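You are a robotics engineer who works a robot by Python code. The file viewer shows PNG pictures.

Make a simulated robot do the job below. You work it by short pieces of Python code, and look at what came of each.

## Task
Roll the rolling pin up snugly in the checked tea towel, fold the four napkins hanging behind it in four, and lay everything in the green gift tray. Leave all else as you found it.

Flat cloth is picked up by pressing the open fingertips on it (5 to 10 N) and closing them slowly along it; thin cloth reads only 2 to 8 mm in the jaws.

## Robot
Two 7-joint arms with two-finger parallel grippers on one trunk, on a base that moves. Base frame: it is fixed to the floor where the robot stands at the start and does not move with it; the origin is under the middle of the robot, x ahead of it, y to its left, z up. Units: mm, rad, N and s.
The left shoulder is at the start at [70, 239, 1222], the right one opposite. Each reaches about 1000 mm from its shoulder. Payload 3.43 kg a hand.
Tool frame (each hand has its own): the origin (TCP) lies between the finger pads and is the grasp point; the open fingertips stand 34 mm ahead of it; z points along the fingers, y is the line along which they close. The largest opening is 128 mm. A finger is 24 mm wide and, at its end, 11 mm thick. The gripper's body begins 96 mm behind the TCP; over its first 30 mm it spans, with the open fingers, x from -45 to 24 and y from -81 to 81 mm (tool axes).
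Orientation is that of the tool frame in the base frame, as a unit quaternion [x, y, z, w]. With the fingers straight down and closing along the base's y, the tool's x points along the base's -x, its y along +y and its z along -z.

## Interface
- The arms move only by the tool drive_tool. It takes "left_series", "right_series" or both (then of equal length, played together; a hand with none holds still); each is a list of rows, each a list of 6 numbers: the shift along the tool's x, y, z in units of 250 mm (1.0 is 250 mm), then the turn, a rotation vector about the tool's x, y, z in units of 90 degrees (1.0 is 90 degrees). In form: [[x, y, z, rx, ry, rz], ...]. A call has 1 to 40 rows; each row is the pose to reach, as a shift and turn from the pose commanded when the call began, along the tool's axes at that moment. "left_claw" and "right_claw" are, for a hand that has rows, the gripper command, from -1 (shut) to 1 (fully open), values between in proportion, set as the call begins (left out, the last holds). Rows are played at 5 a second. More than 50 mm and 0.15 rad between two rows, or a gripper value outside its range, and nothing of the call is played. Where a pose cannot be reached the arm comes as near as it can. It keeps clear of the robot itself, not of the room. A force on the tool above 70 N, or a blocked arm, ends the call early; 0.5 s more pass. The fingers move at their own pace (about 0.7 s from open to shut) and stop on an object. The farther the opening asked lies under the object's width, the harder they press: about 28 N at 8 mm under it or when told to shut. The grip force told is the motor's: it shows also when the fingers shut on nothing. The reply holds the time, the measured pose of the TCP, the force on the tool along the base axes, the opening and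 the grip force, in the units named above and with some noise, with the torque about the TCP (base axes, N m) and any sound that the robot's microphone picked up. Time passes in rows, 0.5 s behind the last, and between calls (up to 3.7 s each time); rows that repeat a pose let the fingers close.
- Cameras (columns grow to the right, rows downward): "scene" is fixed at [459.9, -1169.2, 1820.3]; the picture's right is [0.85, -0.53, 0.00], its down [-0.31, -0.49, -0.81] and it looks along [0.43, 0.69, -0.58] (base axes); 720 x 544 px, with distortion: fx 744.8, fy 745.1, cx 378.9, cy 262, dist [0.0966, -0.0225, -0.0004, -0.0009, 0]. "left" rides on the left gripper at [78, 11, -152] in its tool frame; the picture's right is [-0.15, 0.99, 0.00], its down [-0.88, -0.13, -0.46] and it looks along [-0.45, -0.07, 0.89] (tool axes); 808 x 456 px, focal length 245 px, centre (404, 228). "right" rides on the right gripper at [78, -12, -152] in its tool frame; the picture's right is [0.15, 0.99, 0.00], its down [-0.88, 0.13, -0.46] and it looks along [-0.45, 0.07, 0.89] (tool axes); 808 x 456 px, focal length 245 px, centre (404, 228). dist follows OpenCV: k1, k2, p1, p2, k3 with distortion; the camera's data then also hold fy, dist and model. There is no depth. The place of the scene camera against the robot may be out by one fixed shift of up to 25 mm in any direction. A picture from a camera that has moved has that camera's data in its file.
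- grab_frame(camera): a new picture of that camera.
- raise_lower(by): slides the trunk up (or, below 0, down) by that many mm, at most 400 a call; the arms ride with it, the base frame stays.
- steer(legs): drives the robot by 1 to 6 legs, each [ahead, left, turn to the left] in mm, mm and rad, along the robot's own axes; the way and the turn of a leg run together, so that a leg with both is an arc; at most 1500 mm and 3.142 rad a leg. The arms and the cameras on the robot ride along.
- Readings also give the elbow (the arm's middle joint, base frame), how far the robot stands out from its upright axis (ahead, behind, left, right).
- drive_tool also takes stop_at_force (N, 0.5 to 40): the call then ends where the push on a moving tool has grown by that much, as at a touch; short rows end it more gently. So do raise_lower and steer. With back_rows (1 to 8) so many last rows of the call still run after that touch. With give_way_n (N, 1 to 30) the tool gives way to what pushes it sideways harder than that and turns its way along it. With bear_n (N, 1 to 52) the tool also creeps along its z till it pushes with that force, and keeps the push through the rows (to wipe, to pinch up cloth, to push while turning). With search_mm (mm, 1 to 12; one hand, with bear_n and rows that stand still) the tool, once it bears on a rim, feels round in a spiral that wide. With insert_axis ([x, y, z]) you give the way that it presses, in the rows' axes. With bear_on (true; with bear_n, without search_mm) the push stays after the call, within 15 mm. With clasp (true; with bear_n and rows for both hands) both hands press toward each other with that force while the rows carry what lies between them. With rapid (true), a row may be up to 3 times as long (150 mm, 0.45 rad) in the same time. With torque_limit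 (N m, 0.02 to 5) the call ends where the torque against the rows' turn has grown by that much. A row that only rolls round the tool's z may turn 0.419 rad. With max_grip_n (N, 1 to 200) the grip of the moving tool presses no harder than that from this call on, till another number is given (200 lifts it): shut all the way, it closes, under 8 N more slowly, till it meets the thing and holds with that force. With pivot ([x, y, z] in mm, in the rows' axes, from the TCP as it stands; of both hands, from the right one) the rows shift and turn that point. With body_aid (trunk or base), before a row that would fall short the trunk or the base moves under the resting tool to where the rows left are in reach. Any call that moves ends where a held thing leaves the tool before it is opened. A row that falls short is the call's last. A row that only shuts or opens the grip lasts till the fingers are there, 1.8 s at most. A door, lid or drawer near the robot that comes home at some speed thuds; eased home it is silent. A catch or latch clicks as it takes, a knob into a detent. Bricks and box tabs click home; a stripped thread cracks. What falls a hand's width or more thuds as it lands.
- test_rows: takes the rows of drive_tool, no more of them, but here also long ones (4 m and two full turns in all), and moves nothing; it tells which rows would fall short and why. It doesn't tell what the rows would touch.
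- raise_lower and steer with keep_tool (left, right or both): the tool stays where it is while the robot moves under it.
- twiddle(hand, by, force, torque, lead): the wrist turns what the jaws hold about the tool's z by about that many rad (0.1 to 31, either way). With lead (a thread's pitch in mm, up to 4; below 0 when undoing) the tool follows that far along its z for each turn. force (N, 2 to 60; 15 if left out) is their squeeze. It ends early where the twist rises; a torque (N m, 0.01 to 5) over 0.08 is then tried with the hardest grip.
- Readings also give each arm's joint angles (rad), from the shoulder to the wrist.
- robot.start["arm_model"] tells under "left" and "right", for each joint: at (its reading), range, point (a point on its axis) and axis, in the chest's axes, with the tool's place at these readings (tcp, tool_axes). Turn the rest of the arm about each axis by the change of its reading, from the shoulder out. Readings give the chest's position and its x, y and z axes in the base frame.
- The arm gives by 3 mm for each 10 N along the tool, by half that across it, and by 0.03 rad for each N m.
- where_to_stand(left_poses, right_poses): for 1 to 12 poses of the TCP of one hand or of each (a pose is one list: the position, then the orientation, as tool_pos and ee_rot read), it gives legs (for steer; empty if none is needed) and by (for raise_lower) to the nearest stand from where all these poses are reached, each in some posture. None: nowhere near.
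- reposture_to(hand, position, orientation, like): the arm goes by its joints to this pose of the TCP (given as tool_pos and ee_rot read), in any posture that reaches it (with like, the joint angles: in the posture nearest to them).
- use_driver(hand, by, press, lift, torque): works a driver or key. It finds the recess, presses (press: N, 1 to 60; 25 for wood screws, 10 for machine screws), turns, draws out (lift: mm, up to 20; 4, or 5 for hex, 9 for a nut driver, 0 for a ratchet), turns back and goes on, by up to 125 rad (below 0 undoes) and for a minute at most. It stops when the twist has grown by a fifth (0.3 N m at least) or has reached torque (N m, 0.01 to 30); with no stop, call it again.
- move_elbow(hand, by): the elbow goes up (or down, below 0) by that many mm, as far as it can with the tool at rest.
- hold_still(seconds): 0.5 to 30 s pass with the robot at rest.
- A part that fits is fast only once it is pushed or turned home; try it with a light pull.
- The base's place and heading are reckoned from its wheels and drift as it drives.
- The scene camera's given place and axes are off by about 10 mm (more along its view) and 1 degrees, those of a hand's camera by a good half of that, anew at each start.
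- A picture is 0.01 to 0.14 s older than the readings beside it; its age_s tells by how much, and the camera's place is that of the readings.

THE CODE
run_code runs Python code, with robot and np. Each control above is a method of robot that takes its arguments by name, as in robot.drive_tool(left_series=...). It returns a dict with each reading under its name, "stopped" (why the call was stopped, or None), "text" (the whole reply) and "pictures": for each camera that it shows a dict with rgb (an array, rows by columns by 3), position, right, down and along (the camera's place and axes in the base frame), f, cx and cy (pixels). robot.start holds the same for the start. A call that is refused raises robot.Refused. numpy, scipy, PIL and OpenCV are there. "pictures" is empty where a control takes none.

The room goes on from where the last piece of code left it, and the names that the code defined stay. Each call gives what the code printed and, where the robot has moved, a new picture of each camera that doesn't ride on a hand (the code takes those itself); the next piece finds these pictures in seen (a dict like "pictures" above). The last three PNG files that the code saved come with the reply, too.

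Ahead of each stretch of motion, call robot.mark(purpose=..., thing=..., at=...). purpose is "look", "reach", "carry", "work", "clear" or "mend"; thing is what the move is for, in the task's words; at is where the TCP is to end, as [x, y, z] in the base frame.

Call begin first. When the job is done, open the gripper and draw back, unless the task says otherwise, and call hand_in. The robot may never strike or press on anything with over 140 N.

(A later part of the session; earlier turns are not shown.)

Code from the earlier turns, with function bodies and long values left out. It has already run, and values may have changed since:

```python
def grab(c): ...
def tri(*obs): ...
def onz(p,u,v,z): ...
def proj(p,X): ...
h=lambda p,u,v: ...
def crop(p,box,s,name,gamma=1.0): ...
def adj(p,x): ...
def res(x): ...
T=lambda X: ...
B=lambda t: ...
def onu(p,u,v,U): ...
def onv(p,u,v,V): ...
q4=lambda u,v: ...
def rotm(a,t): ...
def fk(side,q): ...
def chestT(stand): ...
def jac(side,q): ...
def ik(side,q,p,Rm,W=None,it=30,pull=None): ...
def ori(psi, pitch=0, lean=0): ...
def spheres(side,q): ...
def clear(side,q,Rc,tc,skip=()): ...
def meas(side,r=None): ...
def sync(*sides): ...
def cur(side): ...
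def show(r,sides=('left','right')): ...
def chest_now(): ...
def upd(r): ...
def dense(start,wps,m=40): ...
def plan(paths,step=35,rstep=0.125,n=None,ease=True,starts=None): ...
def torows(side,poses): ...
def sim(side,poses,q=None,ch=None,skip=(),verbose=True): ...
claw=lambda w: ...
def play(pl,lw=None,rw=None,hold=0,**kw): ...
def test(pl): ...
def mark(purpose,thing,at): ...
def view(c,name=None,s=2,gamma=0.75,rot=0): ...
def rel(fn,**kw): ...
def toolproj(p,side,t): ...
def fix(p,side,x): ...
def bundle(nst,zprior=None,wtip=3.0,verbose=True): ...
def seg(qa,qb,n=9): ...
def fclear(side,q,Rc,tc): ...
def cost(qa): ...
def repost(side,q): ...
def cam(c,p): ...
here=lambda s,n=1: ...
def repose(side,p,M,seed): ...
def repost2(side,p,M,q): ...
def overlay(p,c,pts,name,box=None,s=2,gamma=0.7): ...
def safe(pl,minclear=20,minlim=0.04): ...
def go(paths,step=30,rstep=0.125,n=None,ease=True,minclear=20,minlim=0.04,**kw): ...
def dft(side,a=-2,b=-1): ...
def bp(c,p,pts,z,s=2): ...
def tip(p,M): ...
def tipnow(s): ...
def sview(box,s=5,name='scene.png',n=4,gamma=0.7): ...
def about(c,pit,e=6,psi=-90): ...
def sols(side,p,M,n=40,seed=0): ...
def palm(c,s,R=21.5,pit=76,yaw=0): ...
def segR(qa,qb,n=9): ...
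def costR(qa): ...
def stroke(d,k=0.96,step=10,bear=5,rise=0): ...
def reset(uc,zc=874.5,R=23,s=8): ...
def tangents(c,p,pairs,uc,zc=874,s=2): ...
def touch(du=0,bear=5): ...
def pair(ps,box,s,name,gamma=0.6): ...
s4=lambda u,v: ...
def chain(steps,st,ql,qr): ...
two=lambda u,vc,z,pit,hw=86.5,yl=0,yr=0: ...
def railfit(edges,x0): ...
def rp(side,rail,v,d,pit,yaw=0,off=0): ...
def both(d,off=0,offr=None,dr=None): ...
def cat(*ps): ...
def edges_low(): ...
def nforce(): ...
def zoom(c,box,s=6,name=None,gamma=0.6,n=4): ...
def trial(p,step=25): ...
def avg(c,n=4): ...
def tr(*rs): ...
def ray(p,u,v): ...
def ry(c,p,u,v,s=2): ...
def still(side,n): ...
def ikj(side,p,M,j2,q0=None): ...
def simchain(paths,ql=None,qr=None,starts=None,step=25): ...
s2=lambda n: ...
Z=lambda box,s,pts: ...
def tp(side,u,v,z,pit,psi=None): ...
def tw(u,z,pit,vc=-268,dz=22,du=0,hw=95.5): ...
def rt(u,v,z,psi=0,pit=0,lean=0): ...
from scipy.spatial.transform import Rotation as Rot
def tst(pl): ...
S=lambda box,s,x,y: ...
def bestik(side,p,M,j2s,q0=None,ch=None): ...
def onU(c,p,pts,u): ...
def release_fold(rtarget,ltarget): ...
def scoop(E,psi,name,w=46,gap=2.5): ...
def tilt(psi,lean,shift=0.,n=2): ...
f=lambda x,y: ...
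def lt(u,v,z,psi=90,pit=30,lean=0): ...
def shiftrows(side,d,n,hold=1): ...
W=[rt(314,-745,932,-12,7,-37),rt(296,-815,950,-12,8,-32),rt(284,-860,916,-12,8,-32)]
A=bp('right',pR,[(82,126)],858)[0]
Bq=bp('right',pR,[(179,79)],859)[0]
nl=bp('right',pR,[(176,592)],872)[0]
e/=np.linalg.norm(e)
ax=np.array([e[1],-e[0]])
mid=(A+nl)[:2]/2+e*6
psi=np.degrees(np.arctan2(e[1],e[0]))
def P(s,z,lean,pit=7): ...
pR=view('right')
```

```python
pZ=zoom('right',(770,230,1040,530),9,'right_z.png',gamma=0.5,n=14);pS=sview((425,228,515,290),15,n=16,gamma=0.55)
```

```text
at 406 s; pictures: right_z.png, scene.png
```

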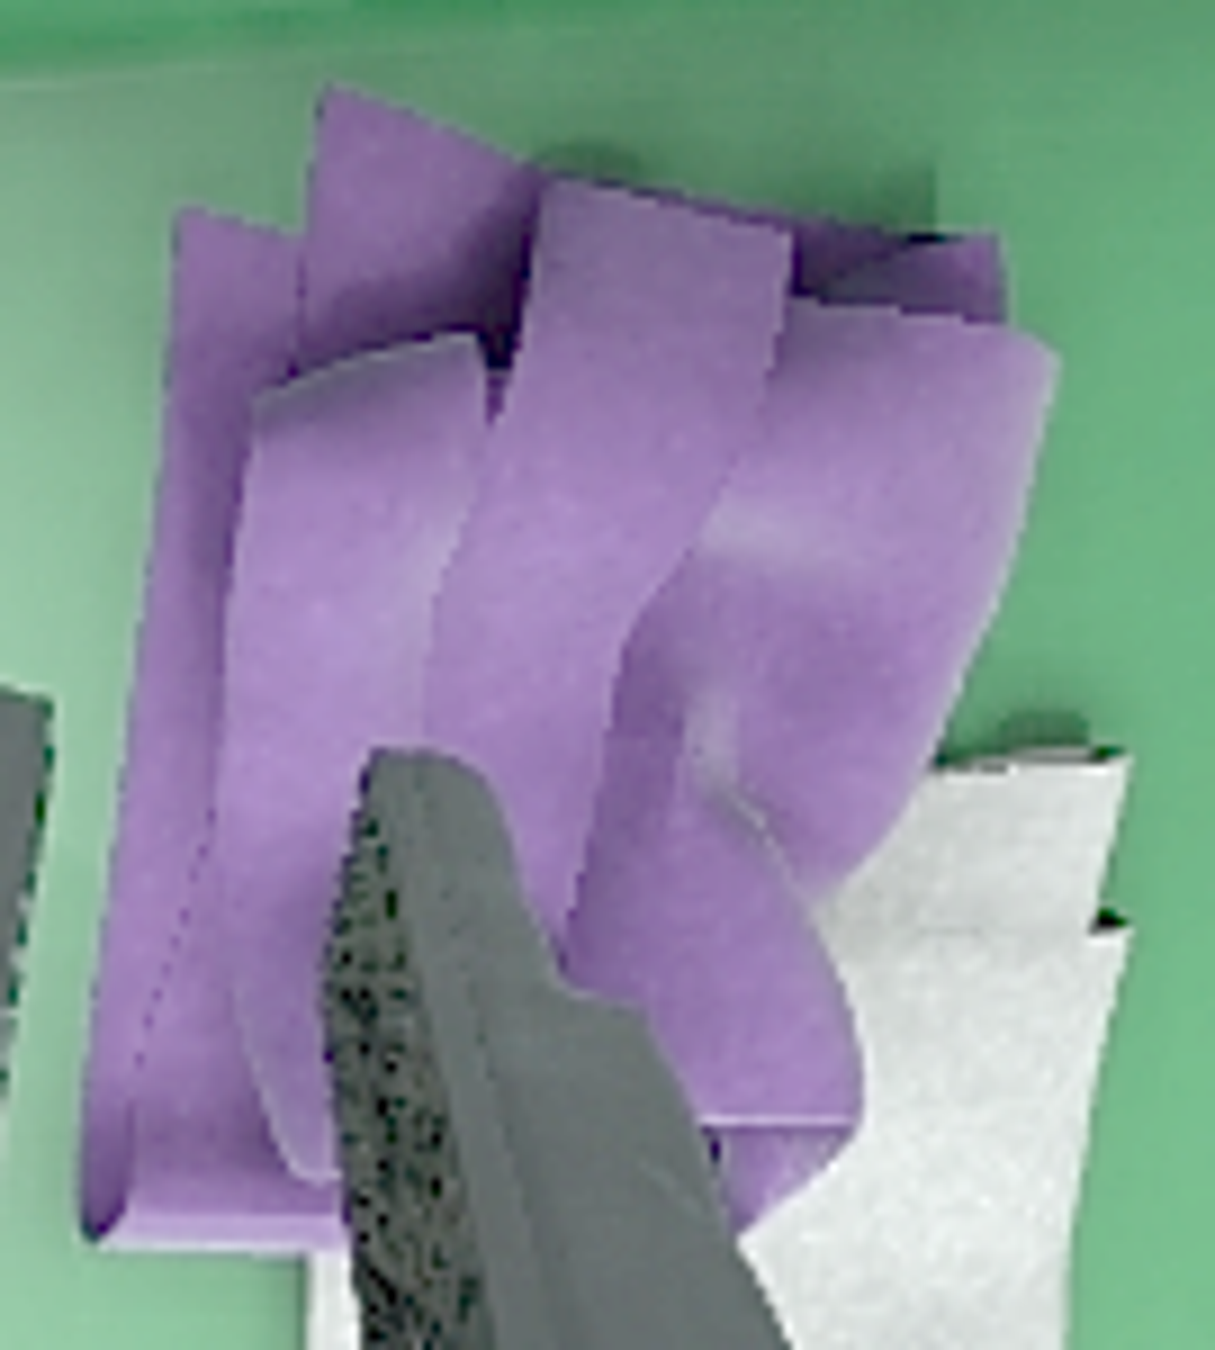

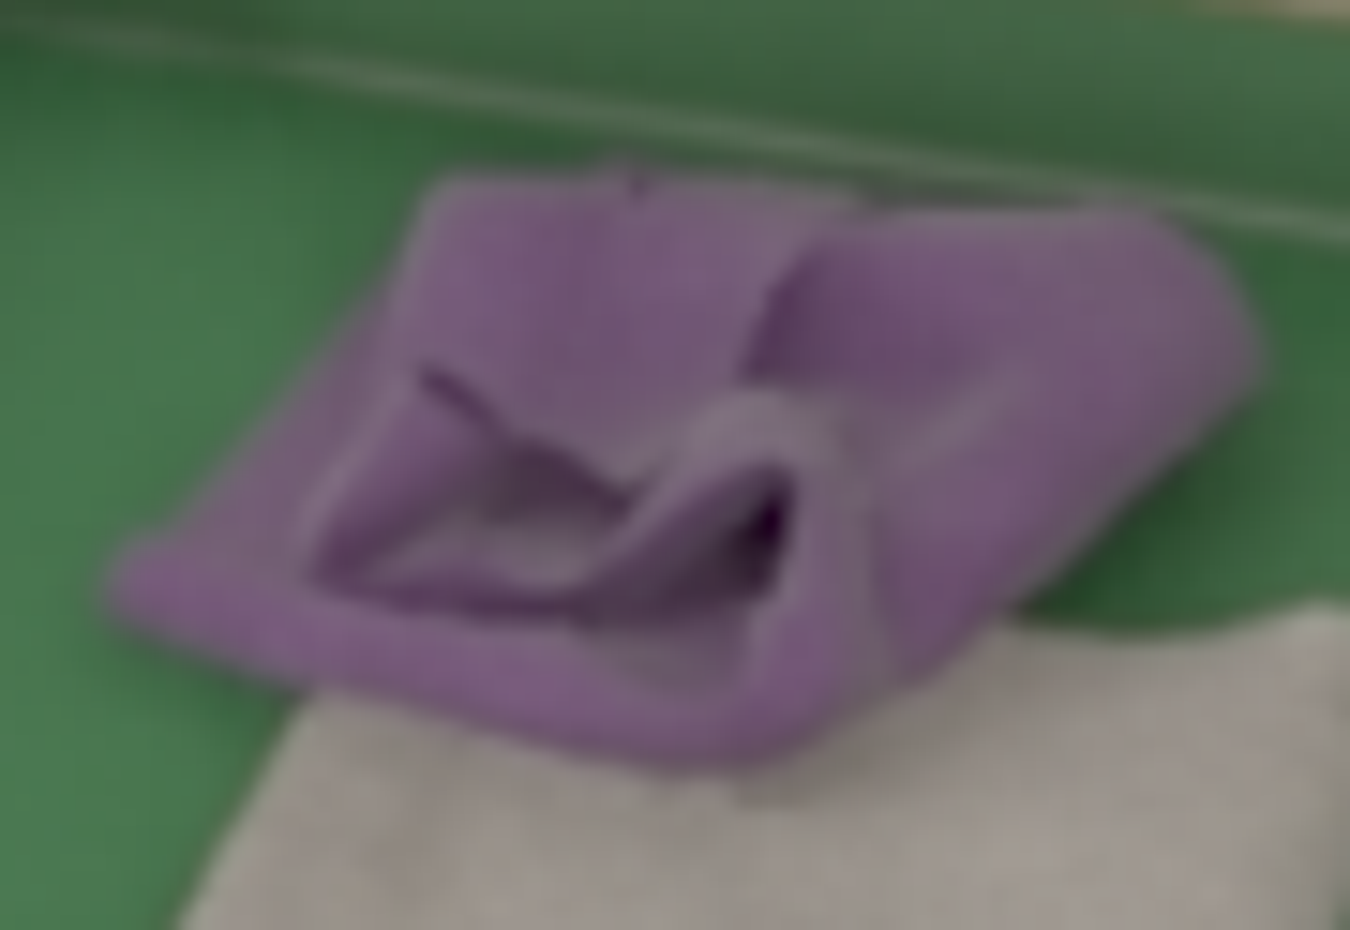

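```python
fz=lambda x,y:(770+x/4.5,230+y/4.5)
bs=(425,228,515,290)
def t2(a,b):
    return tr(ry('right',pZ,*fz(*a)),ry('scene',pS,*S(bs,15,*b),s=1))
print('C',t2((790,237),(862,197)))
print('D',t2((480,338),(635,180)))
print('top crest far',t2((255,400),(440,180)))
print('loop top near',t2((855,1122),(790,420)))
print('near-left',t2((90,1240),(105,595)))
print('fold far',t2((1055,350),(1265,350)),t2((1055,350),(1140,210)))
print('flap near corner',t2((300,1178),(312,575)))
print('white corner',t2((1128,750),((865/8+410-425)*15,(650/8+190-228)*15)))
for z in (865,880,895):
    print(z,bp('right',pZ,[fz(*p) for p in [(790,237),(630,640),(570,930),(550,180),(430,650),(480,338),(255,400),(220,750),(300,1178),(855,1122),(1055,350),(830,890)]],z)[:,:2].tolist())
```

```text
C (array([ 378.1, -755.9,  875.9]), [6.4, 6.4])
D (array([ 373.5, -718.8,  871.5]), [1.3, 1.3])
top crest far (array([ 370.4, -689.8,  868. ]), [1.0, 1.0])
loop top near (array([ 271.9, -753.2,  902.8]), [1.3, 1.3])
near-left (array([ 264.9, -659.7,  859.4]), [0.2, 0.2])
fold far (array([ 359.2, -814.5,  868.3]), [1.2, 1.2]) (array([ 362.5, -794.1,  887.7]), [1.6, 1.6])
flap near corner (array([ 268.2, -688.7,  866.2]), [0.5, 0.5])
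white corner (array([ 295.7, -840.3,  863.3]), [0.4, 0.4])
865 [[379.7, -772.3], [331.2, -745.3], [292.3, -733.9], [390.5, -735.4], [335.8, -714.3], [373.3, -724.2], [370.3, -692.4], [329.0, -683.2], [267.5, -688.8], [247.9, -784.8], [359.1, -819.3], [287.3, -779.6]]
880 [[381.0, -759.9], [335.5, -734.6], [299.1, -723.9], [391.2, -725.3], [339.8, -705.5], [375.0, -714.8], [372.2, -684.9], [333.4, -676.3], [275.7, -681.5], [257.3, -771.6], [361.7, -804.0], [294.3, -766.8]]
895 [[382.3, -747.5], [339.9, -723.9], [305.8, -713.9], [391.9, -715.2], [343.9, -696.6], [376.7, -705.3], [374.1, -677.5], [337.9, -669.4], [284.0, -674.3], [266.8, -758.5], [364.3, -788.7], [301.4, -753.9]]
at 406 s; pictures: none, as the robot has not moved
```

```python
for psi,pit,lean in [(-12,8,-20),(-12,14,-20),(-12,18,-15),(-12,12,-28)]:
    W=[rt(355,-720,935,psi,pit,lean),rt(366,-765,905,psi,pit,lean),rt(366,-765,871,psi,pit,lean),rt(375,-721,871,psi,pit,lean),rt(378,-700,895,psi,pit,lean)]
    pl=plan({'right':W},step=14);print(psi,pit,lean,safe(pl,0,0))
```

```text
sim right 19 q [ 1.15  0.04 -2.    0.03  1.65 -0.96 -3.  ] elb [  39. -494. 1270.] err 40.7 lim 0.0 (59, 'body', 'tray')
right hand would fall short: row 10, 11, 12, 13, 14, 15, 16, 17, 18, 19 (row 10: the arm is stretched; short by 7.0 mm and 0.0 rad; the last pose is in reach with the trunk moved by -50.0 mm; with body_aid the robot looks for a place from which the rows are in reach)
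-12 8 -20 False
 sim right 19 q [ 2.97 -0.4  -0.85  0.03  1.56 -1.4  -3.  ] elb [-252. -246. 1841.] err 1842.6 lim 0.0 (60, 'body', 'tray')
-12 14 -20 False
 sim right 19 q [ 1.05  0.38 -1.32  0.71  0.87 -0.98 -2.63] elb [ -19. -630. 1263.] err 0.0 lim 0.11 (66, 'body', 'tray')
-12 18 -15 True
 sim right 19 q [ 1.27 -0.4  -1.42  0.03  1.78 -1.29 -3.  ] elb [  61. -312. 1350.] err 731.8 lim 0.0 (45, 'body', 'tray')
right hand would fall short: row 12, 13, 14, 15, 16 (row 12: the arm is stretched; short by 4.0 mm and 0.0 rad; another posture of the arm reaches the last pose; with body_aid the robot looks for a place from which the rows are in reach)
-12 12 -28 False
at 406 s; pictures: scene
```

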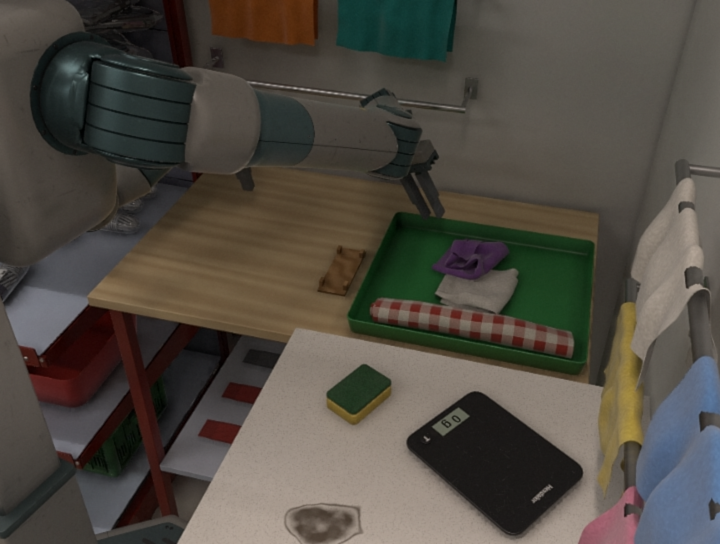

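```python
mark('work','purple napkin',(368,-690,935))
o=(-12,23,-15)
W=[rt(360,-715,938,-12,16,-20),rt(374,-760,908,*o),rt(374,-759,875,*o),rt(383,-717,874,*o),rt(386,-700,890,*o),rt(380,-680,925,*o)]
go({'right':W},step=12,rw=0,minclear=10)
pR=view('right');pS=sview((410,190,560,310),8)
```

```text
sim right 24 q [ 1.04  0.47 -1.32  0.96  0.77 -1.02 -2.45] elb [ -40. -662. 1266.] err 0.0 lim 0.27 (65, 'body', 'tray')
t 411.5 stopped: None {}
  right p [ 365.1 -670.4  951.6] z [ 0.37 -0.26 -0.89] F [ 0.4 -0.8  0.3] w 0.0 g 19.7 elb [ -45. -666. 1266.] q [ 1.04  0.49 -1.33  1.    0.76 -1.03 -2.42] (91, 'cam', 'napk')
at 411 s; pictures: scene, right.png, scene.png
```

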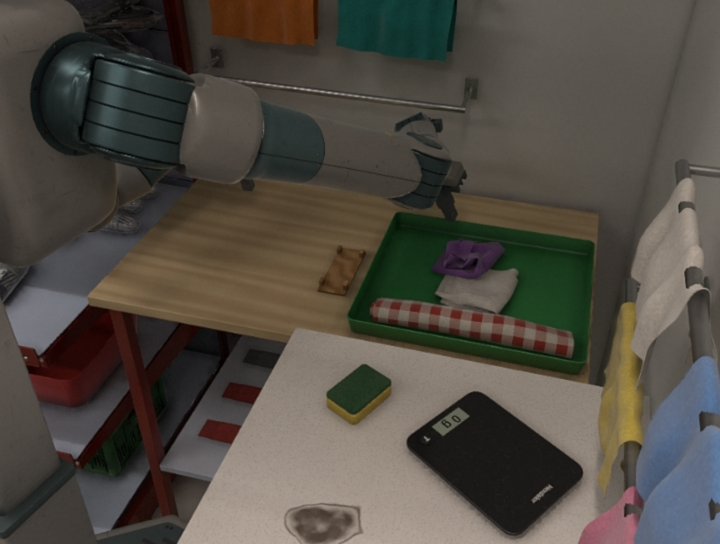

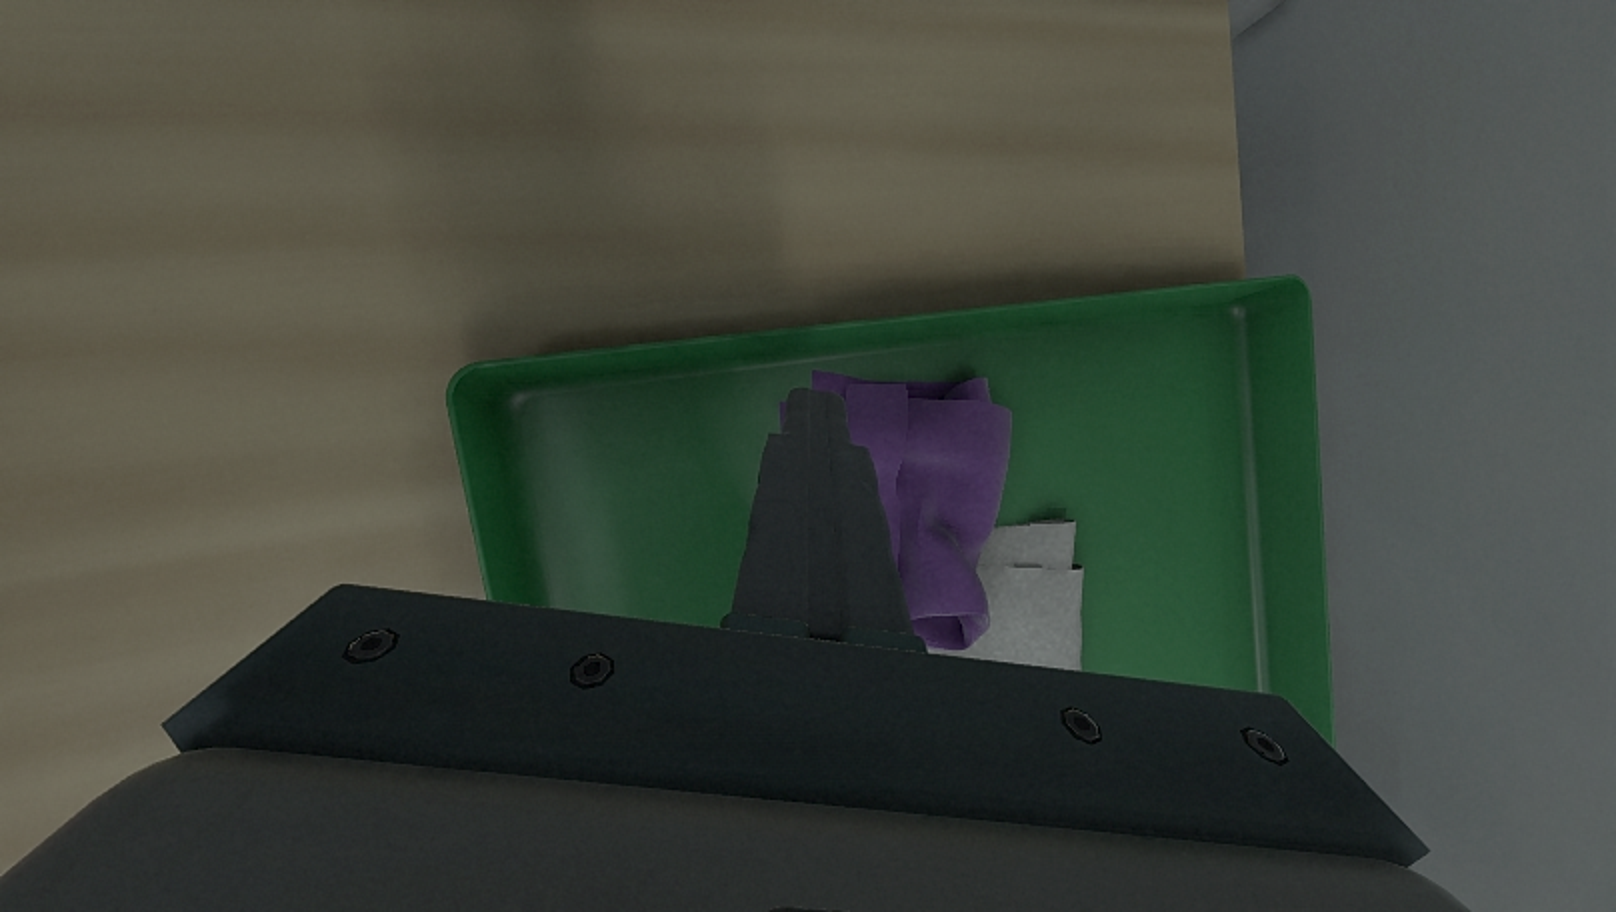

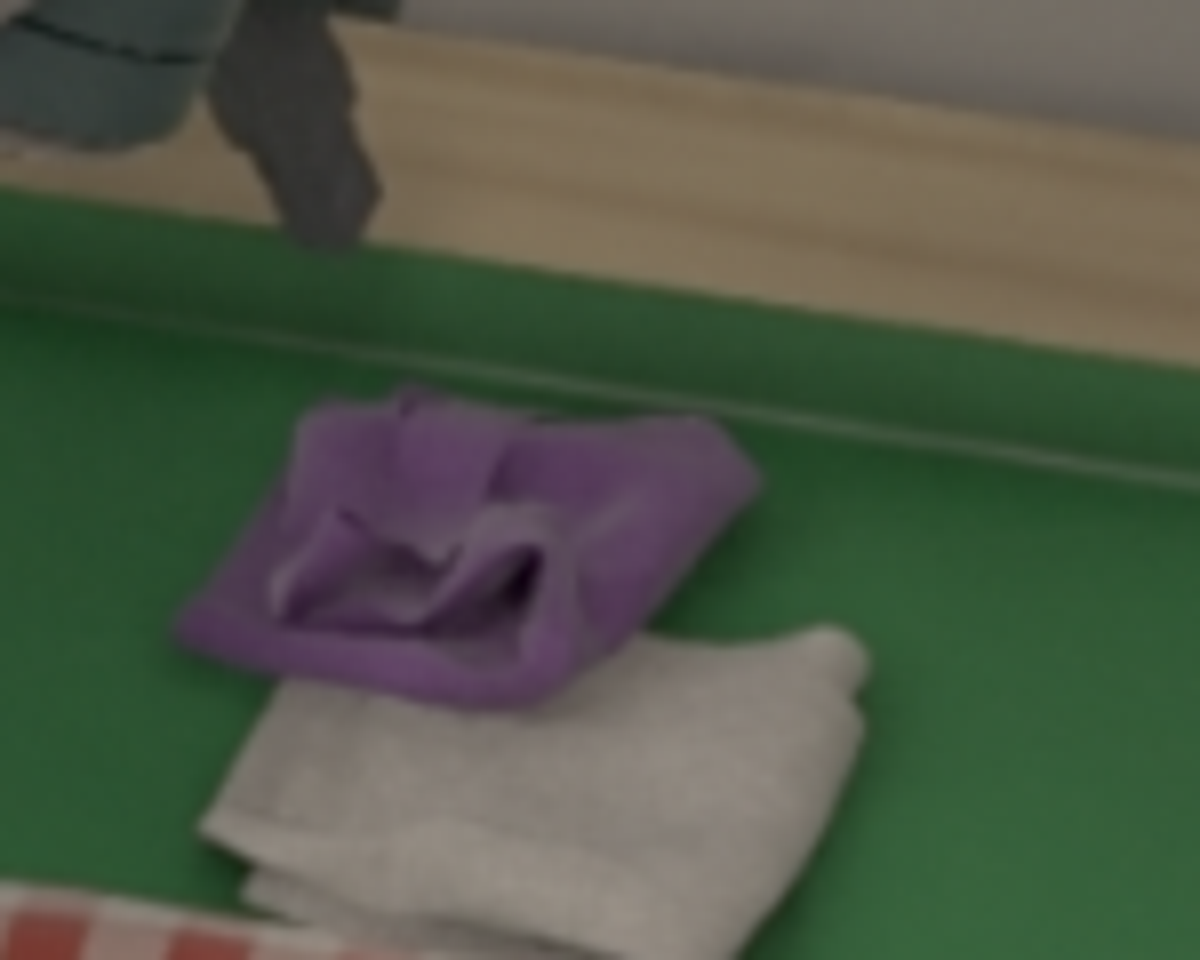

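```python
pZ=zoom('right',(760,350,1100,680),8,'right_z.png',gamma=0.5,n=14);pS=sview((425,228,515,290),15,n=16,gamma=0.55)
print('A,B',bp('right',pR,[(780,401),(812,371)],858))
old=pR
for z in (868,880): print(z,bp('right',pR,[(906,384),(905,450),(895,490),(848,386),(1012,412),(990,570),(985,620)],z)[:,:2].tolist())
for psi,pit,lean in [(-10,25,4),(-10,30,4),(-10,20,4)]:
    W=[rt(365,-720,930,psi,pit,lean),rt(350,-765,900,psi,pit,lean),rt(350,-765,865,psi,pit,lean),rt(355,-735,865,psi,pit,lean)]
    pl=plan({'right':W},step=14);print(psi,pit,lean,safe(pl,0,0))
```

```text
A,B [[ 388.7 -678.2  858. ]
 [ 401.7 -697.3  858. ]]
868 [[387.8, -743.7], [353.8, -738.3], [333.8, -729.8], [391.0, -712.3], [364.3, -803.4], [279.7, -778.6], [252.3, -771.9]]
880 [[387.4, -738.4], [355.1, -733.2], [336.1, -725.1], [390.4, -708.6], [365.1, -795.1], [284.7, -771.6], [258.7, -765.2]]
 sim right 14 q [ 1.02  0.49 -1.34  0.55  1.57 -0.73 -3.  ] elb [ -50. -668. 1258.] err 93.8 lim 0.0 (53, 'body', 'tray')
right hand would fall short: row 5, 6, 7, 8, 9, 10, 11, 12, 13, 14 (row 5: joint 7 at its end (1 is at the shoulder); short by 3.0 mm and 0.017 rad; another posture of the arm reaches the last pose; with body_aid the robot looks for a place from which the rows are in reach)
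-10 25 4 False
 sim right 14 q [ 0.99  0.56 -1.37  0.68  1.57 -0.61 -3.  ] elb [ -73. -689. 1253.] err 79.2 lim 0.0 (45, 'body', 'tray')
right hand would fall short: row 6, 7, 8, 9, 10, 11, 12, 13, 14 (row 6: joint 7 at its end (1 is at the shoulder); short by 5.0 mm and 0.0 rad; another posture of the arm reaches the last pose; with body_aid the robot looks for a place from which the rows are in reach)
-10 30 4 False
 sim right 14 q [ 1.06  0.35 -1.26  0.25  1.58 -0.85 -3.  ] elb [ -10. -619. 1266.] err 118.5 lim 0.0 (59, 'body', 'tray')
right hand would fall short: row 5, 6, 7, 8, 9, 10, 11, 12, 13, 14 (row 5: joint 7 at its end (1 is at the shoulder); short by 10.0 mm and 0.035 rad; another posture of the arm reaches the last pose; with body_aid the robot looks for a place from which the rows are in reach)
-10 20 4 False
at 411 s; pictures: scene, right_z.png, scene.png
```

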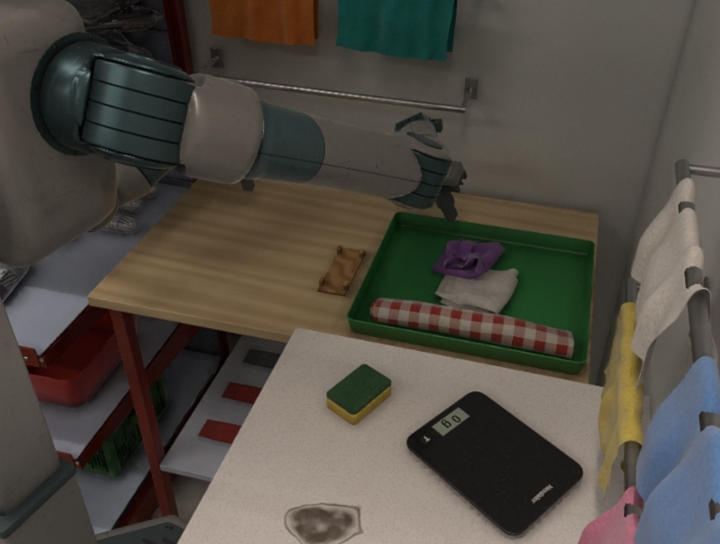

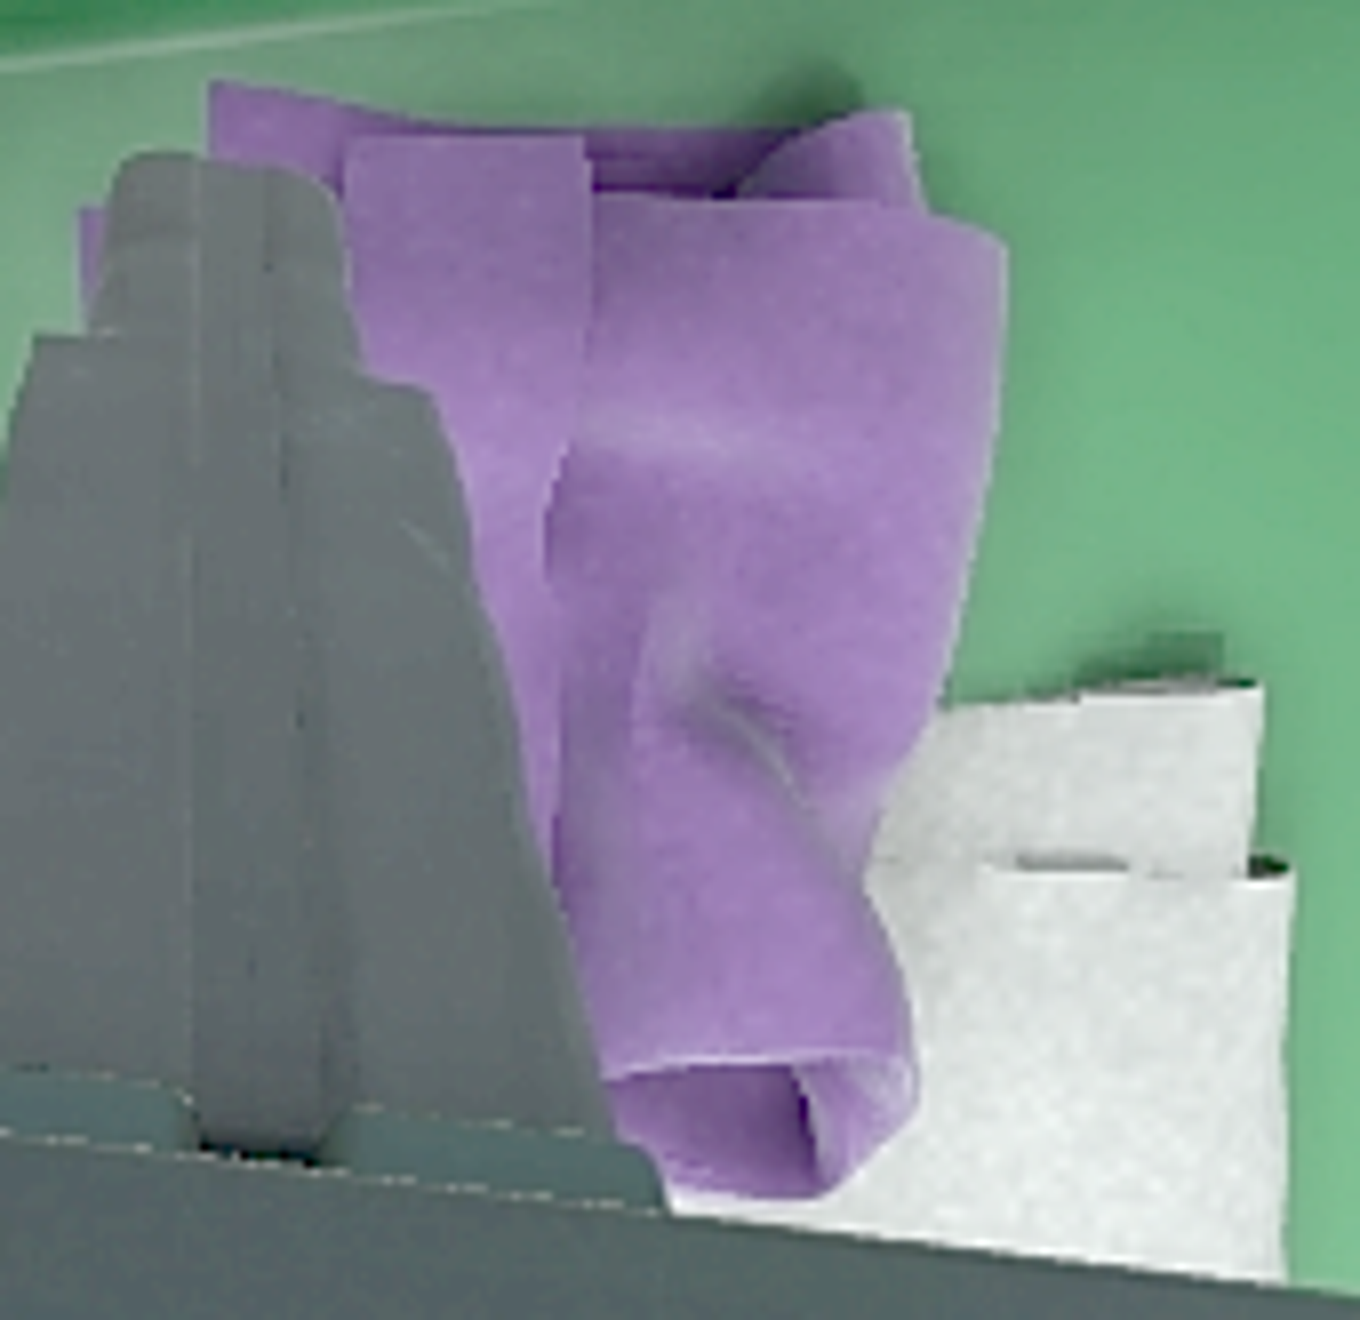

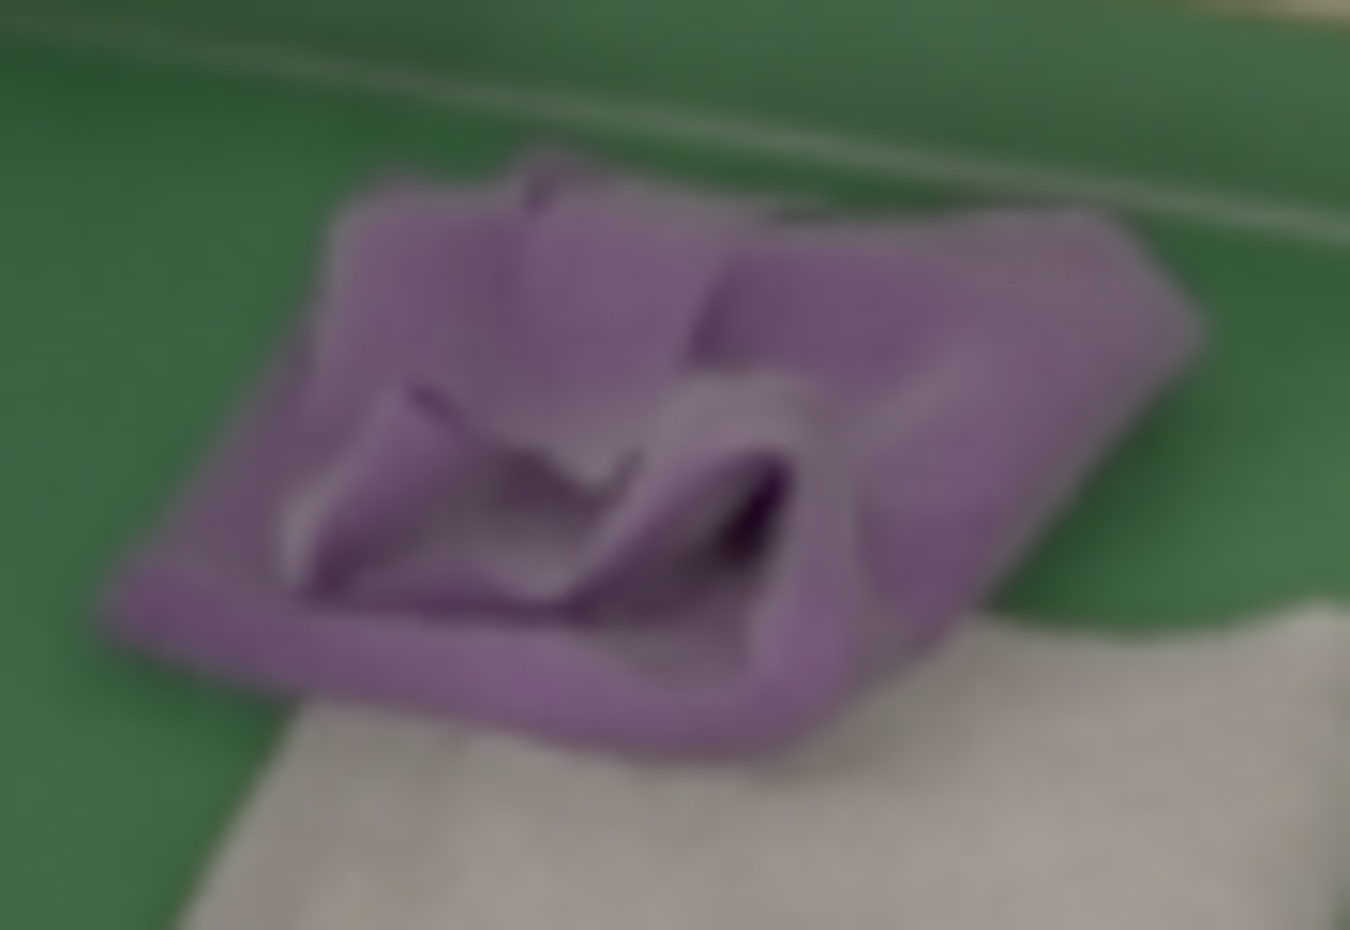

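```python
def r2(u,v,z,psi=0,pit=0,lean=0):
    M=Rot.from_euler('z',psi,degrees=True).as_matrix()@ori(0,pit,lean);return (np.array([u,v,z],float)-34*M[:,2],M)
for o in [(-18,20,2),(-22,22,2),(-18,26,2)]:
    W=[r2(368,-725,925,*o),r2(364,-758,898,*o),r2(364,-757,868,*o)]
    pl=plan({'right':W},step=14);ok=safe(pl,10,0);print(o,ok)
    if ok:break
```

```text
sim right 10 q [ 1.08  0.33 -1.36  0.25  1.46 -0.79 -3.  ] elb [  -4. -611. 1269.] err 37.0 lim 0.0 (71, 'body', 'tray')
right hand would fall short: row 10 (row 10: joint 7 at its end (1 is at the shoulder); short by 8.0 mm and 0.0 rad; another posture of the arm reaches the last pose; with body_aid the robot looks for a place from which the rows are in reach)
(-18, 20, 2) False
 sim right 10 q [ 1.01  0.41 -1.17  0.47  1.15 -0.81 -2.93] elb [ -29. -638. 1255.] err 0.0 lim 0.07 (71, 'body', 'tray')
(-22, 22, 2) True
at 411 s; pictures: scene
```

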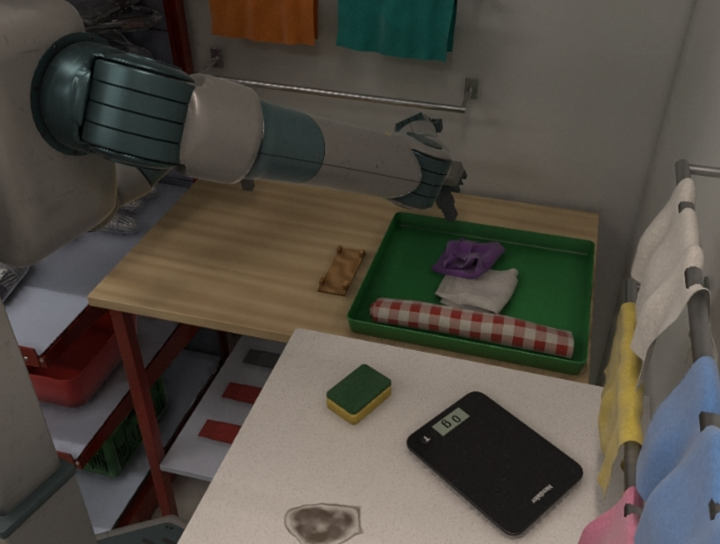

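```python
o=(-22,23,2.5)
mark('work','purple napkin',(352,-753,895))
go({'right':[r2(368,-725,925,*o),r2(364,-758,898,*o),r2(364,-757,868,*o)]},step=14,minclear=10,minlim=0)
play(still('right',5),bear_n=5);dft('right')
p,M=cur('right');print('tip',p+34*M[:,2])
pR=zoom('right',(600,230,1060,620),6,'right_z.png',gamma=0.5,n=8);pS=sview((410,190,560,310),8)
```

```text
sim right 10 q [ 1.    0.43 -1.18  0.51  1.14 -0.79 -2.91] elb [ -37. -646. 1252.] err 0.0 lim 0.1 (70, 'body', 'tray')
t 414.0 stopped: None {}
  right p [ 349.4 -753.4  895.2] z [ 0.38 -0.11 -0.92] F [ 0.9 -0.2  0.1] w 0.0 g 19.3 elb [ -46. -654. 1249.] q [ 0.99  0.45 -1.17  0.58  1.1  -0.8  -2.86] (70, 'body', 'tray')
t 415.1 stopped: None {}
  right p [ 351.2 -754.   893. ] z [ 0.37 -0.11 -0.92] F [-0.6  0.2  4.7] w 0.0 g 19.2 elb [ -41. -647. 1249.] q [ 0.99  0.43 -1.17  0.53  1.12 -0.79 -2.89] (68, 'body', 'tray')
right dF [-1.5  0.4  4.6] dT [-0.001  0.014  0.   ] centre of pressure u,v 8.1 -3.3
tip [ 363.97210272 -757.64549927  861.68605613]
at 415 s; pictures: scene, right_z.png, scene.png
```

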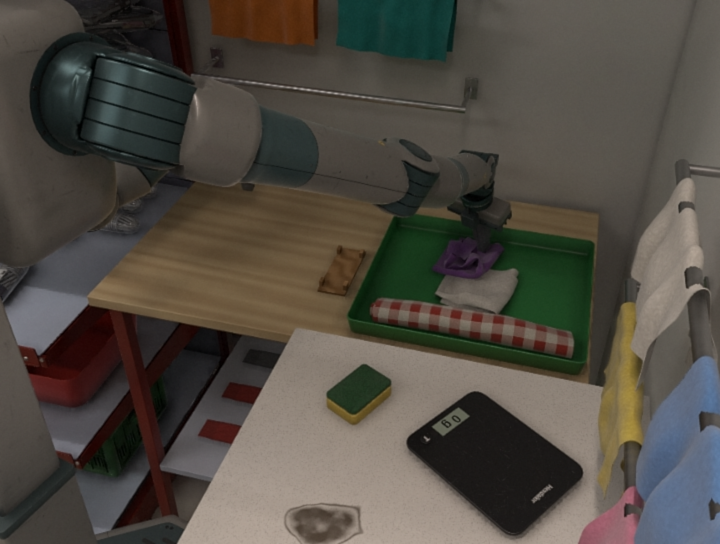

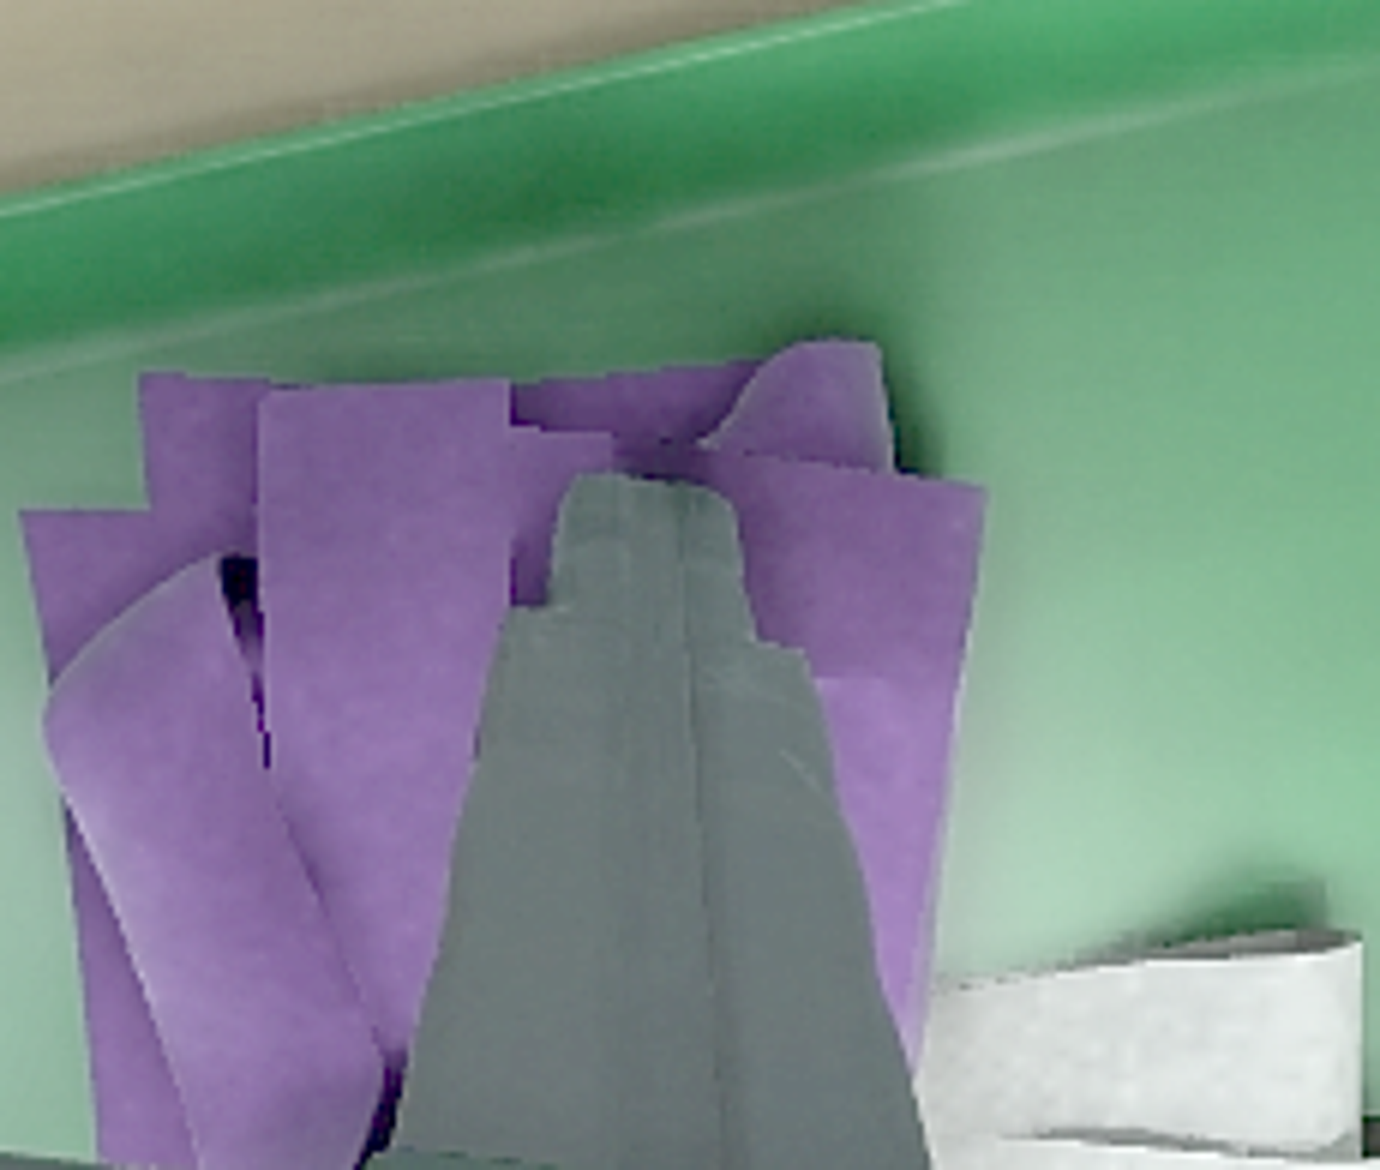

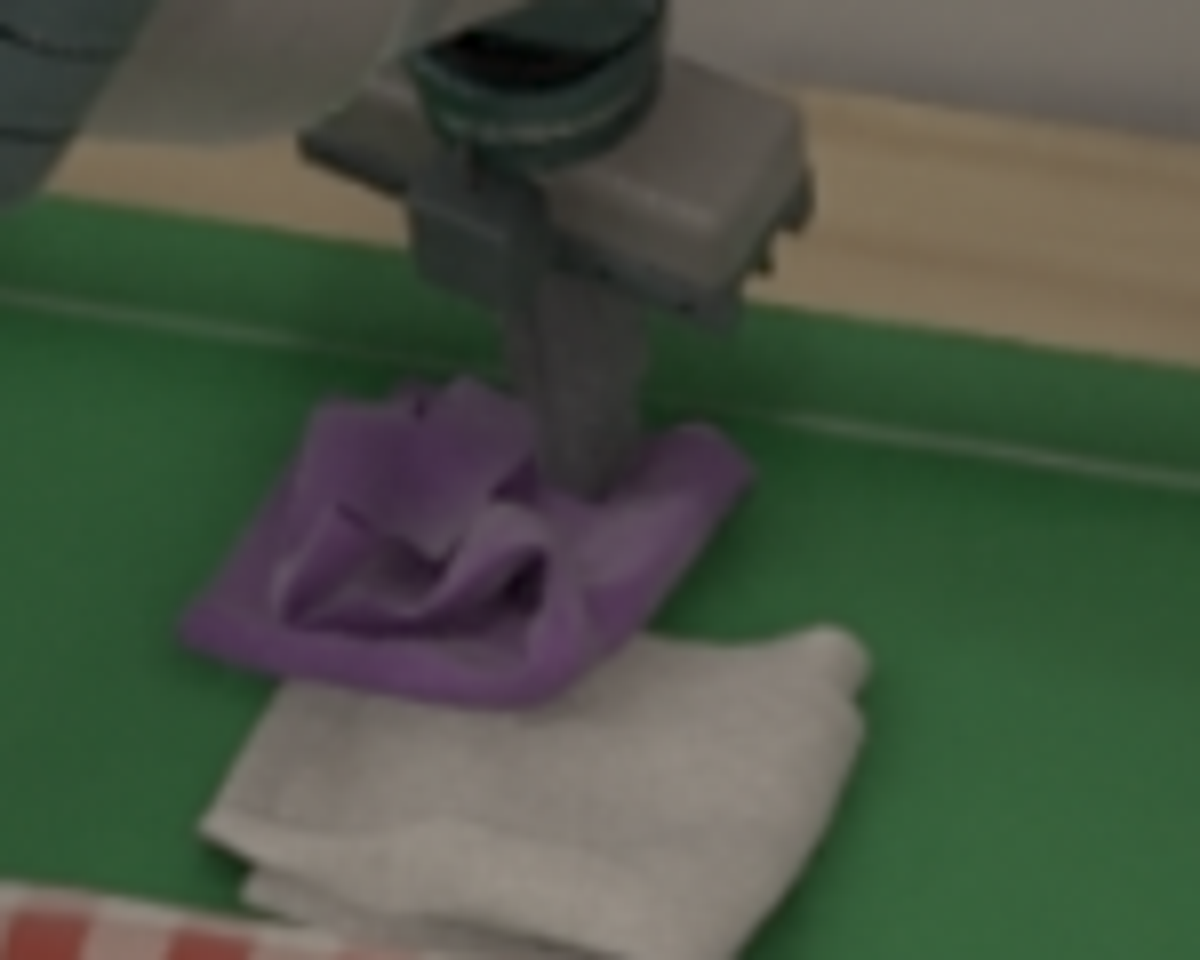

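```python
dirL=np.array([np.sin(np.radians(22)),np.cos(np.radians(22)),0])
play({'right':shiftrows('right',dirL*6+np.array([3,0,0]),2,2)},rw=36,bear_n=5,max_grip_n=200)
p,M=cur('right');print('tip',p+34*M[:,2])
pR=zoom('right',(600,230,1060,620),6,'right_z.png',gamma=0.5,n=8);pS=sview((410,190,560,310),8)
```

```text
t 416.1 stopped: None {}
  right p [ 356.5 -749.   893.5] z [ 0.37 -0.11 -0.92] F [-1.1 -1.4  3.9] w 35.9 g 0.1 elb [ -34. -639. 1251.] q [ 1.    0.41 -1.16  0.5   1.12 -0.79 -2.9 ] (69, 'body', 'tray')
tip [ 369.15678053 -752.64440697  862.16116529]
at 416 s; pictures: scene, right_z.png, scene.png
```

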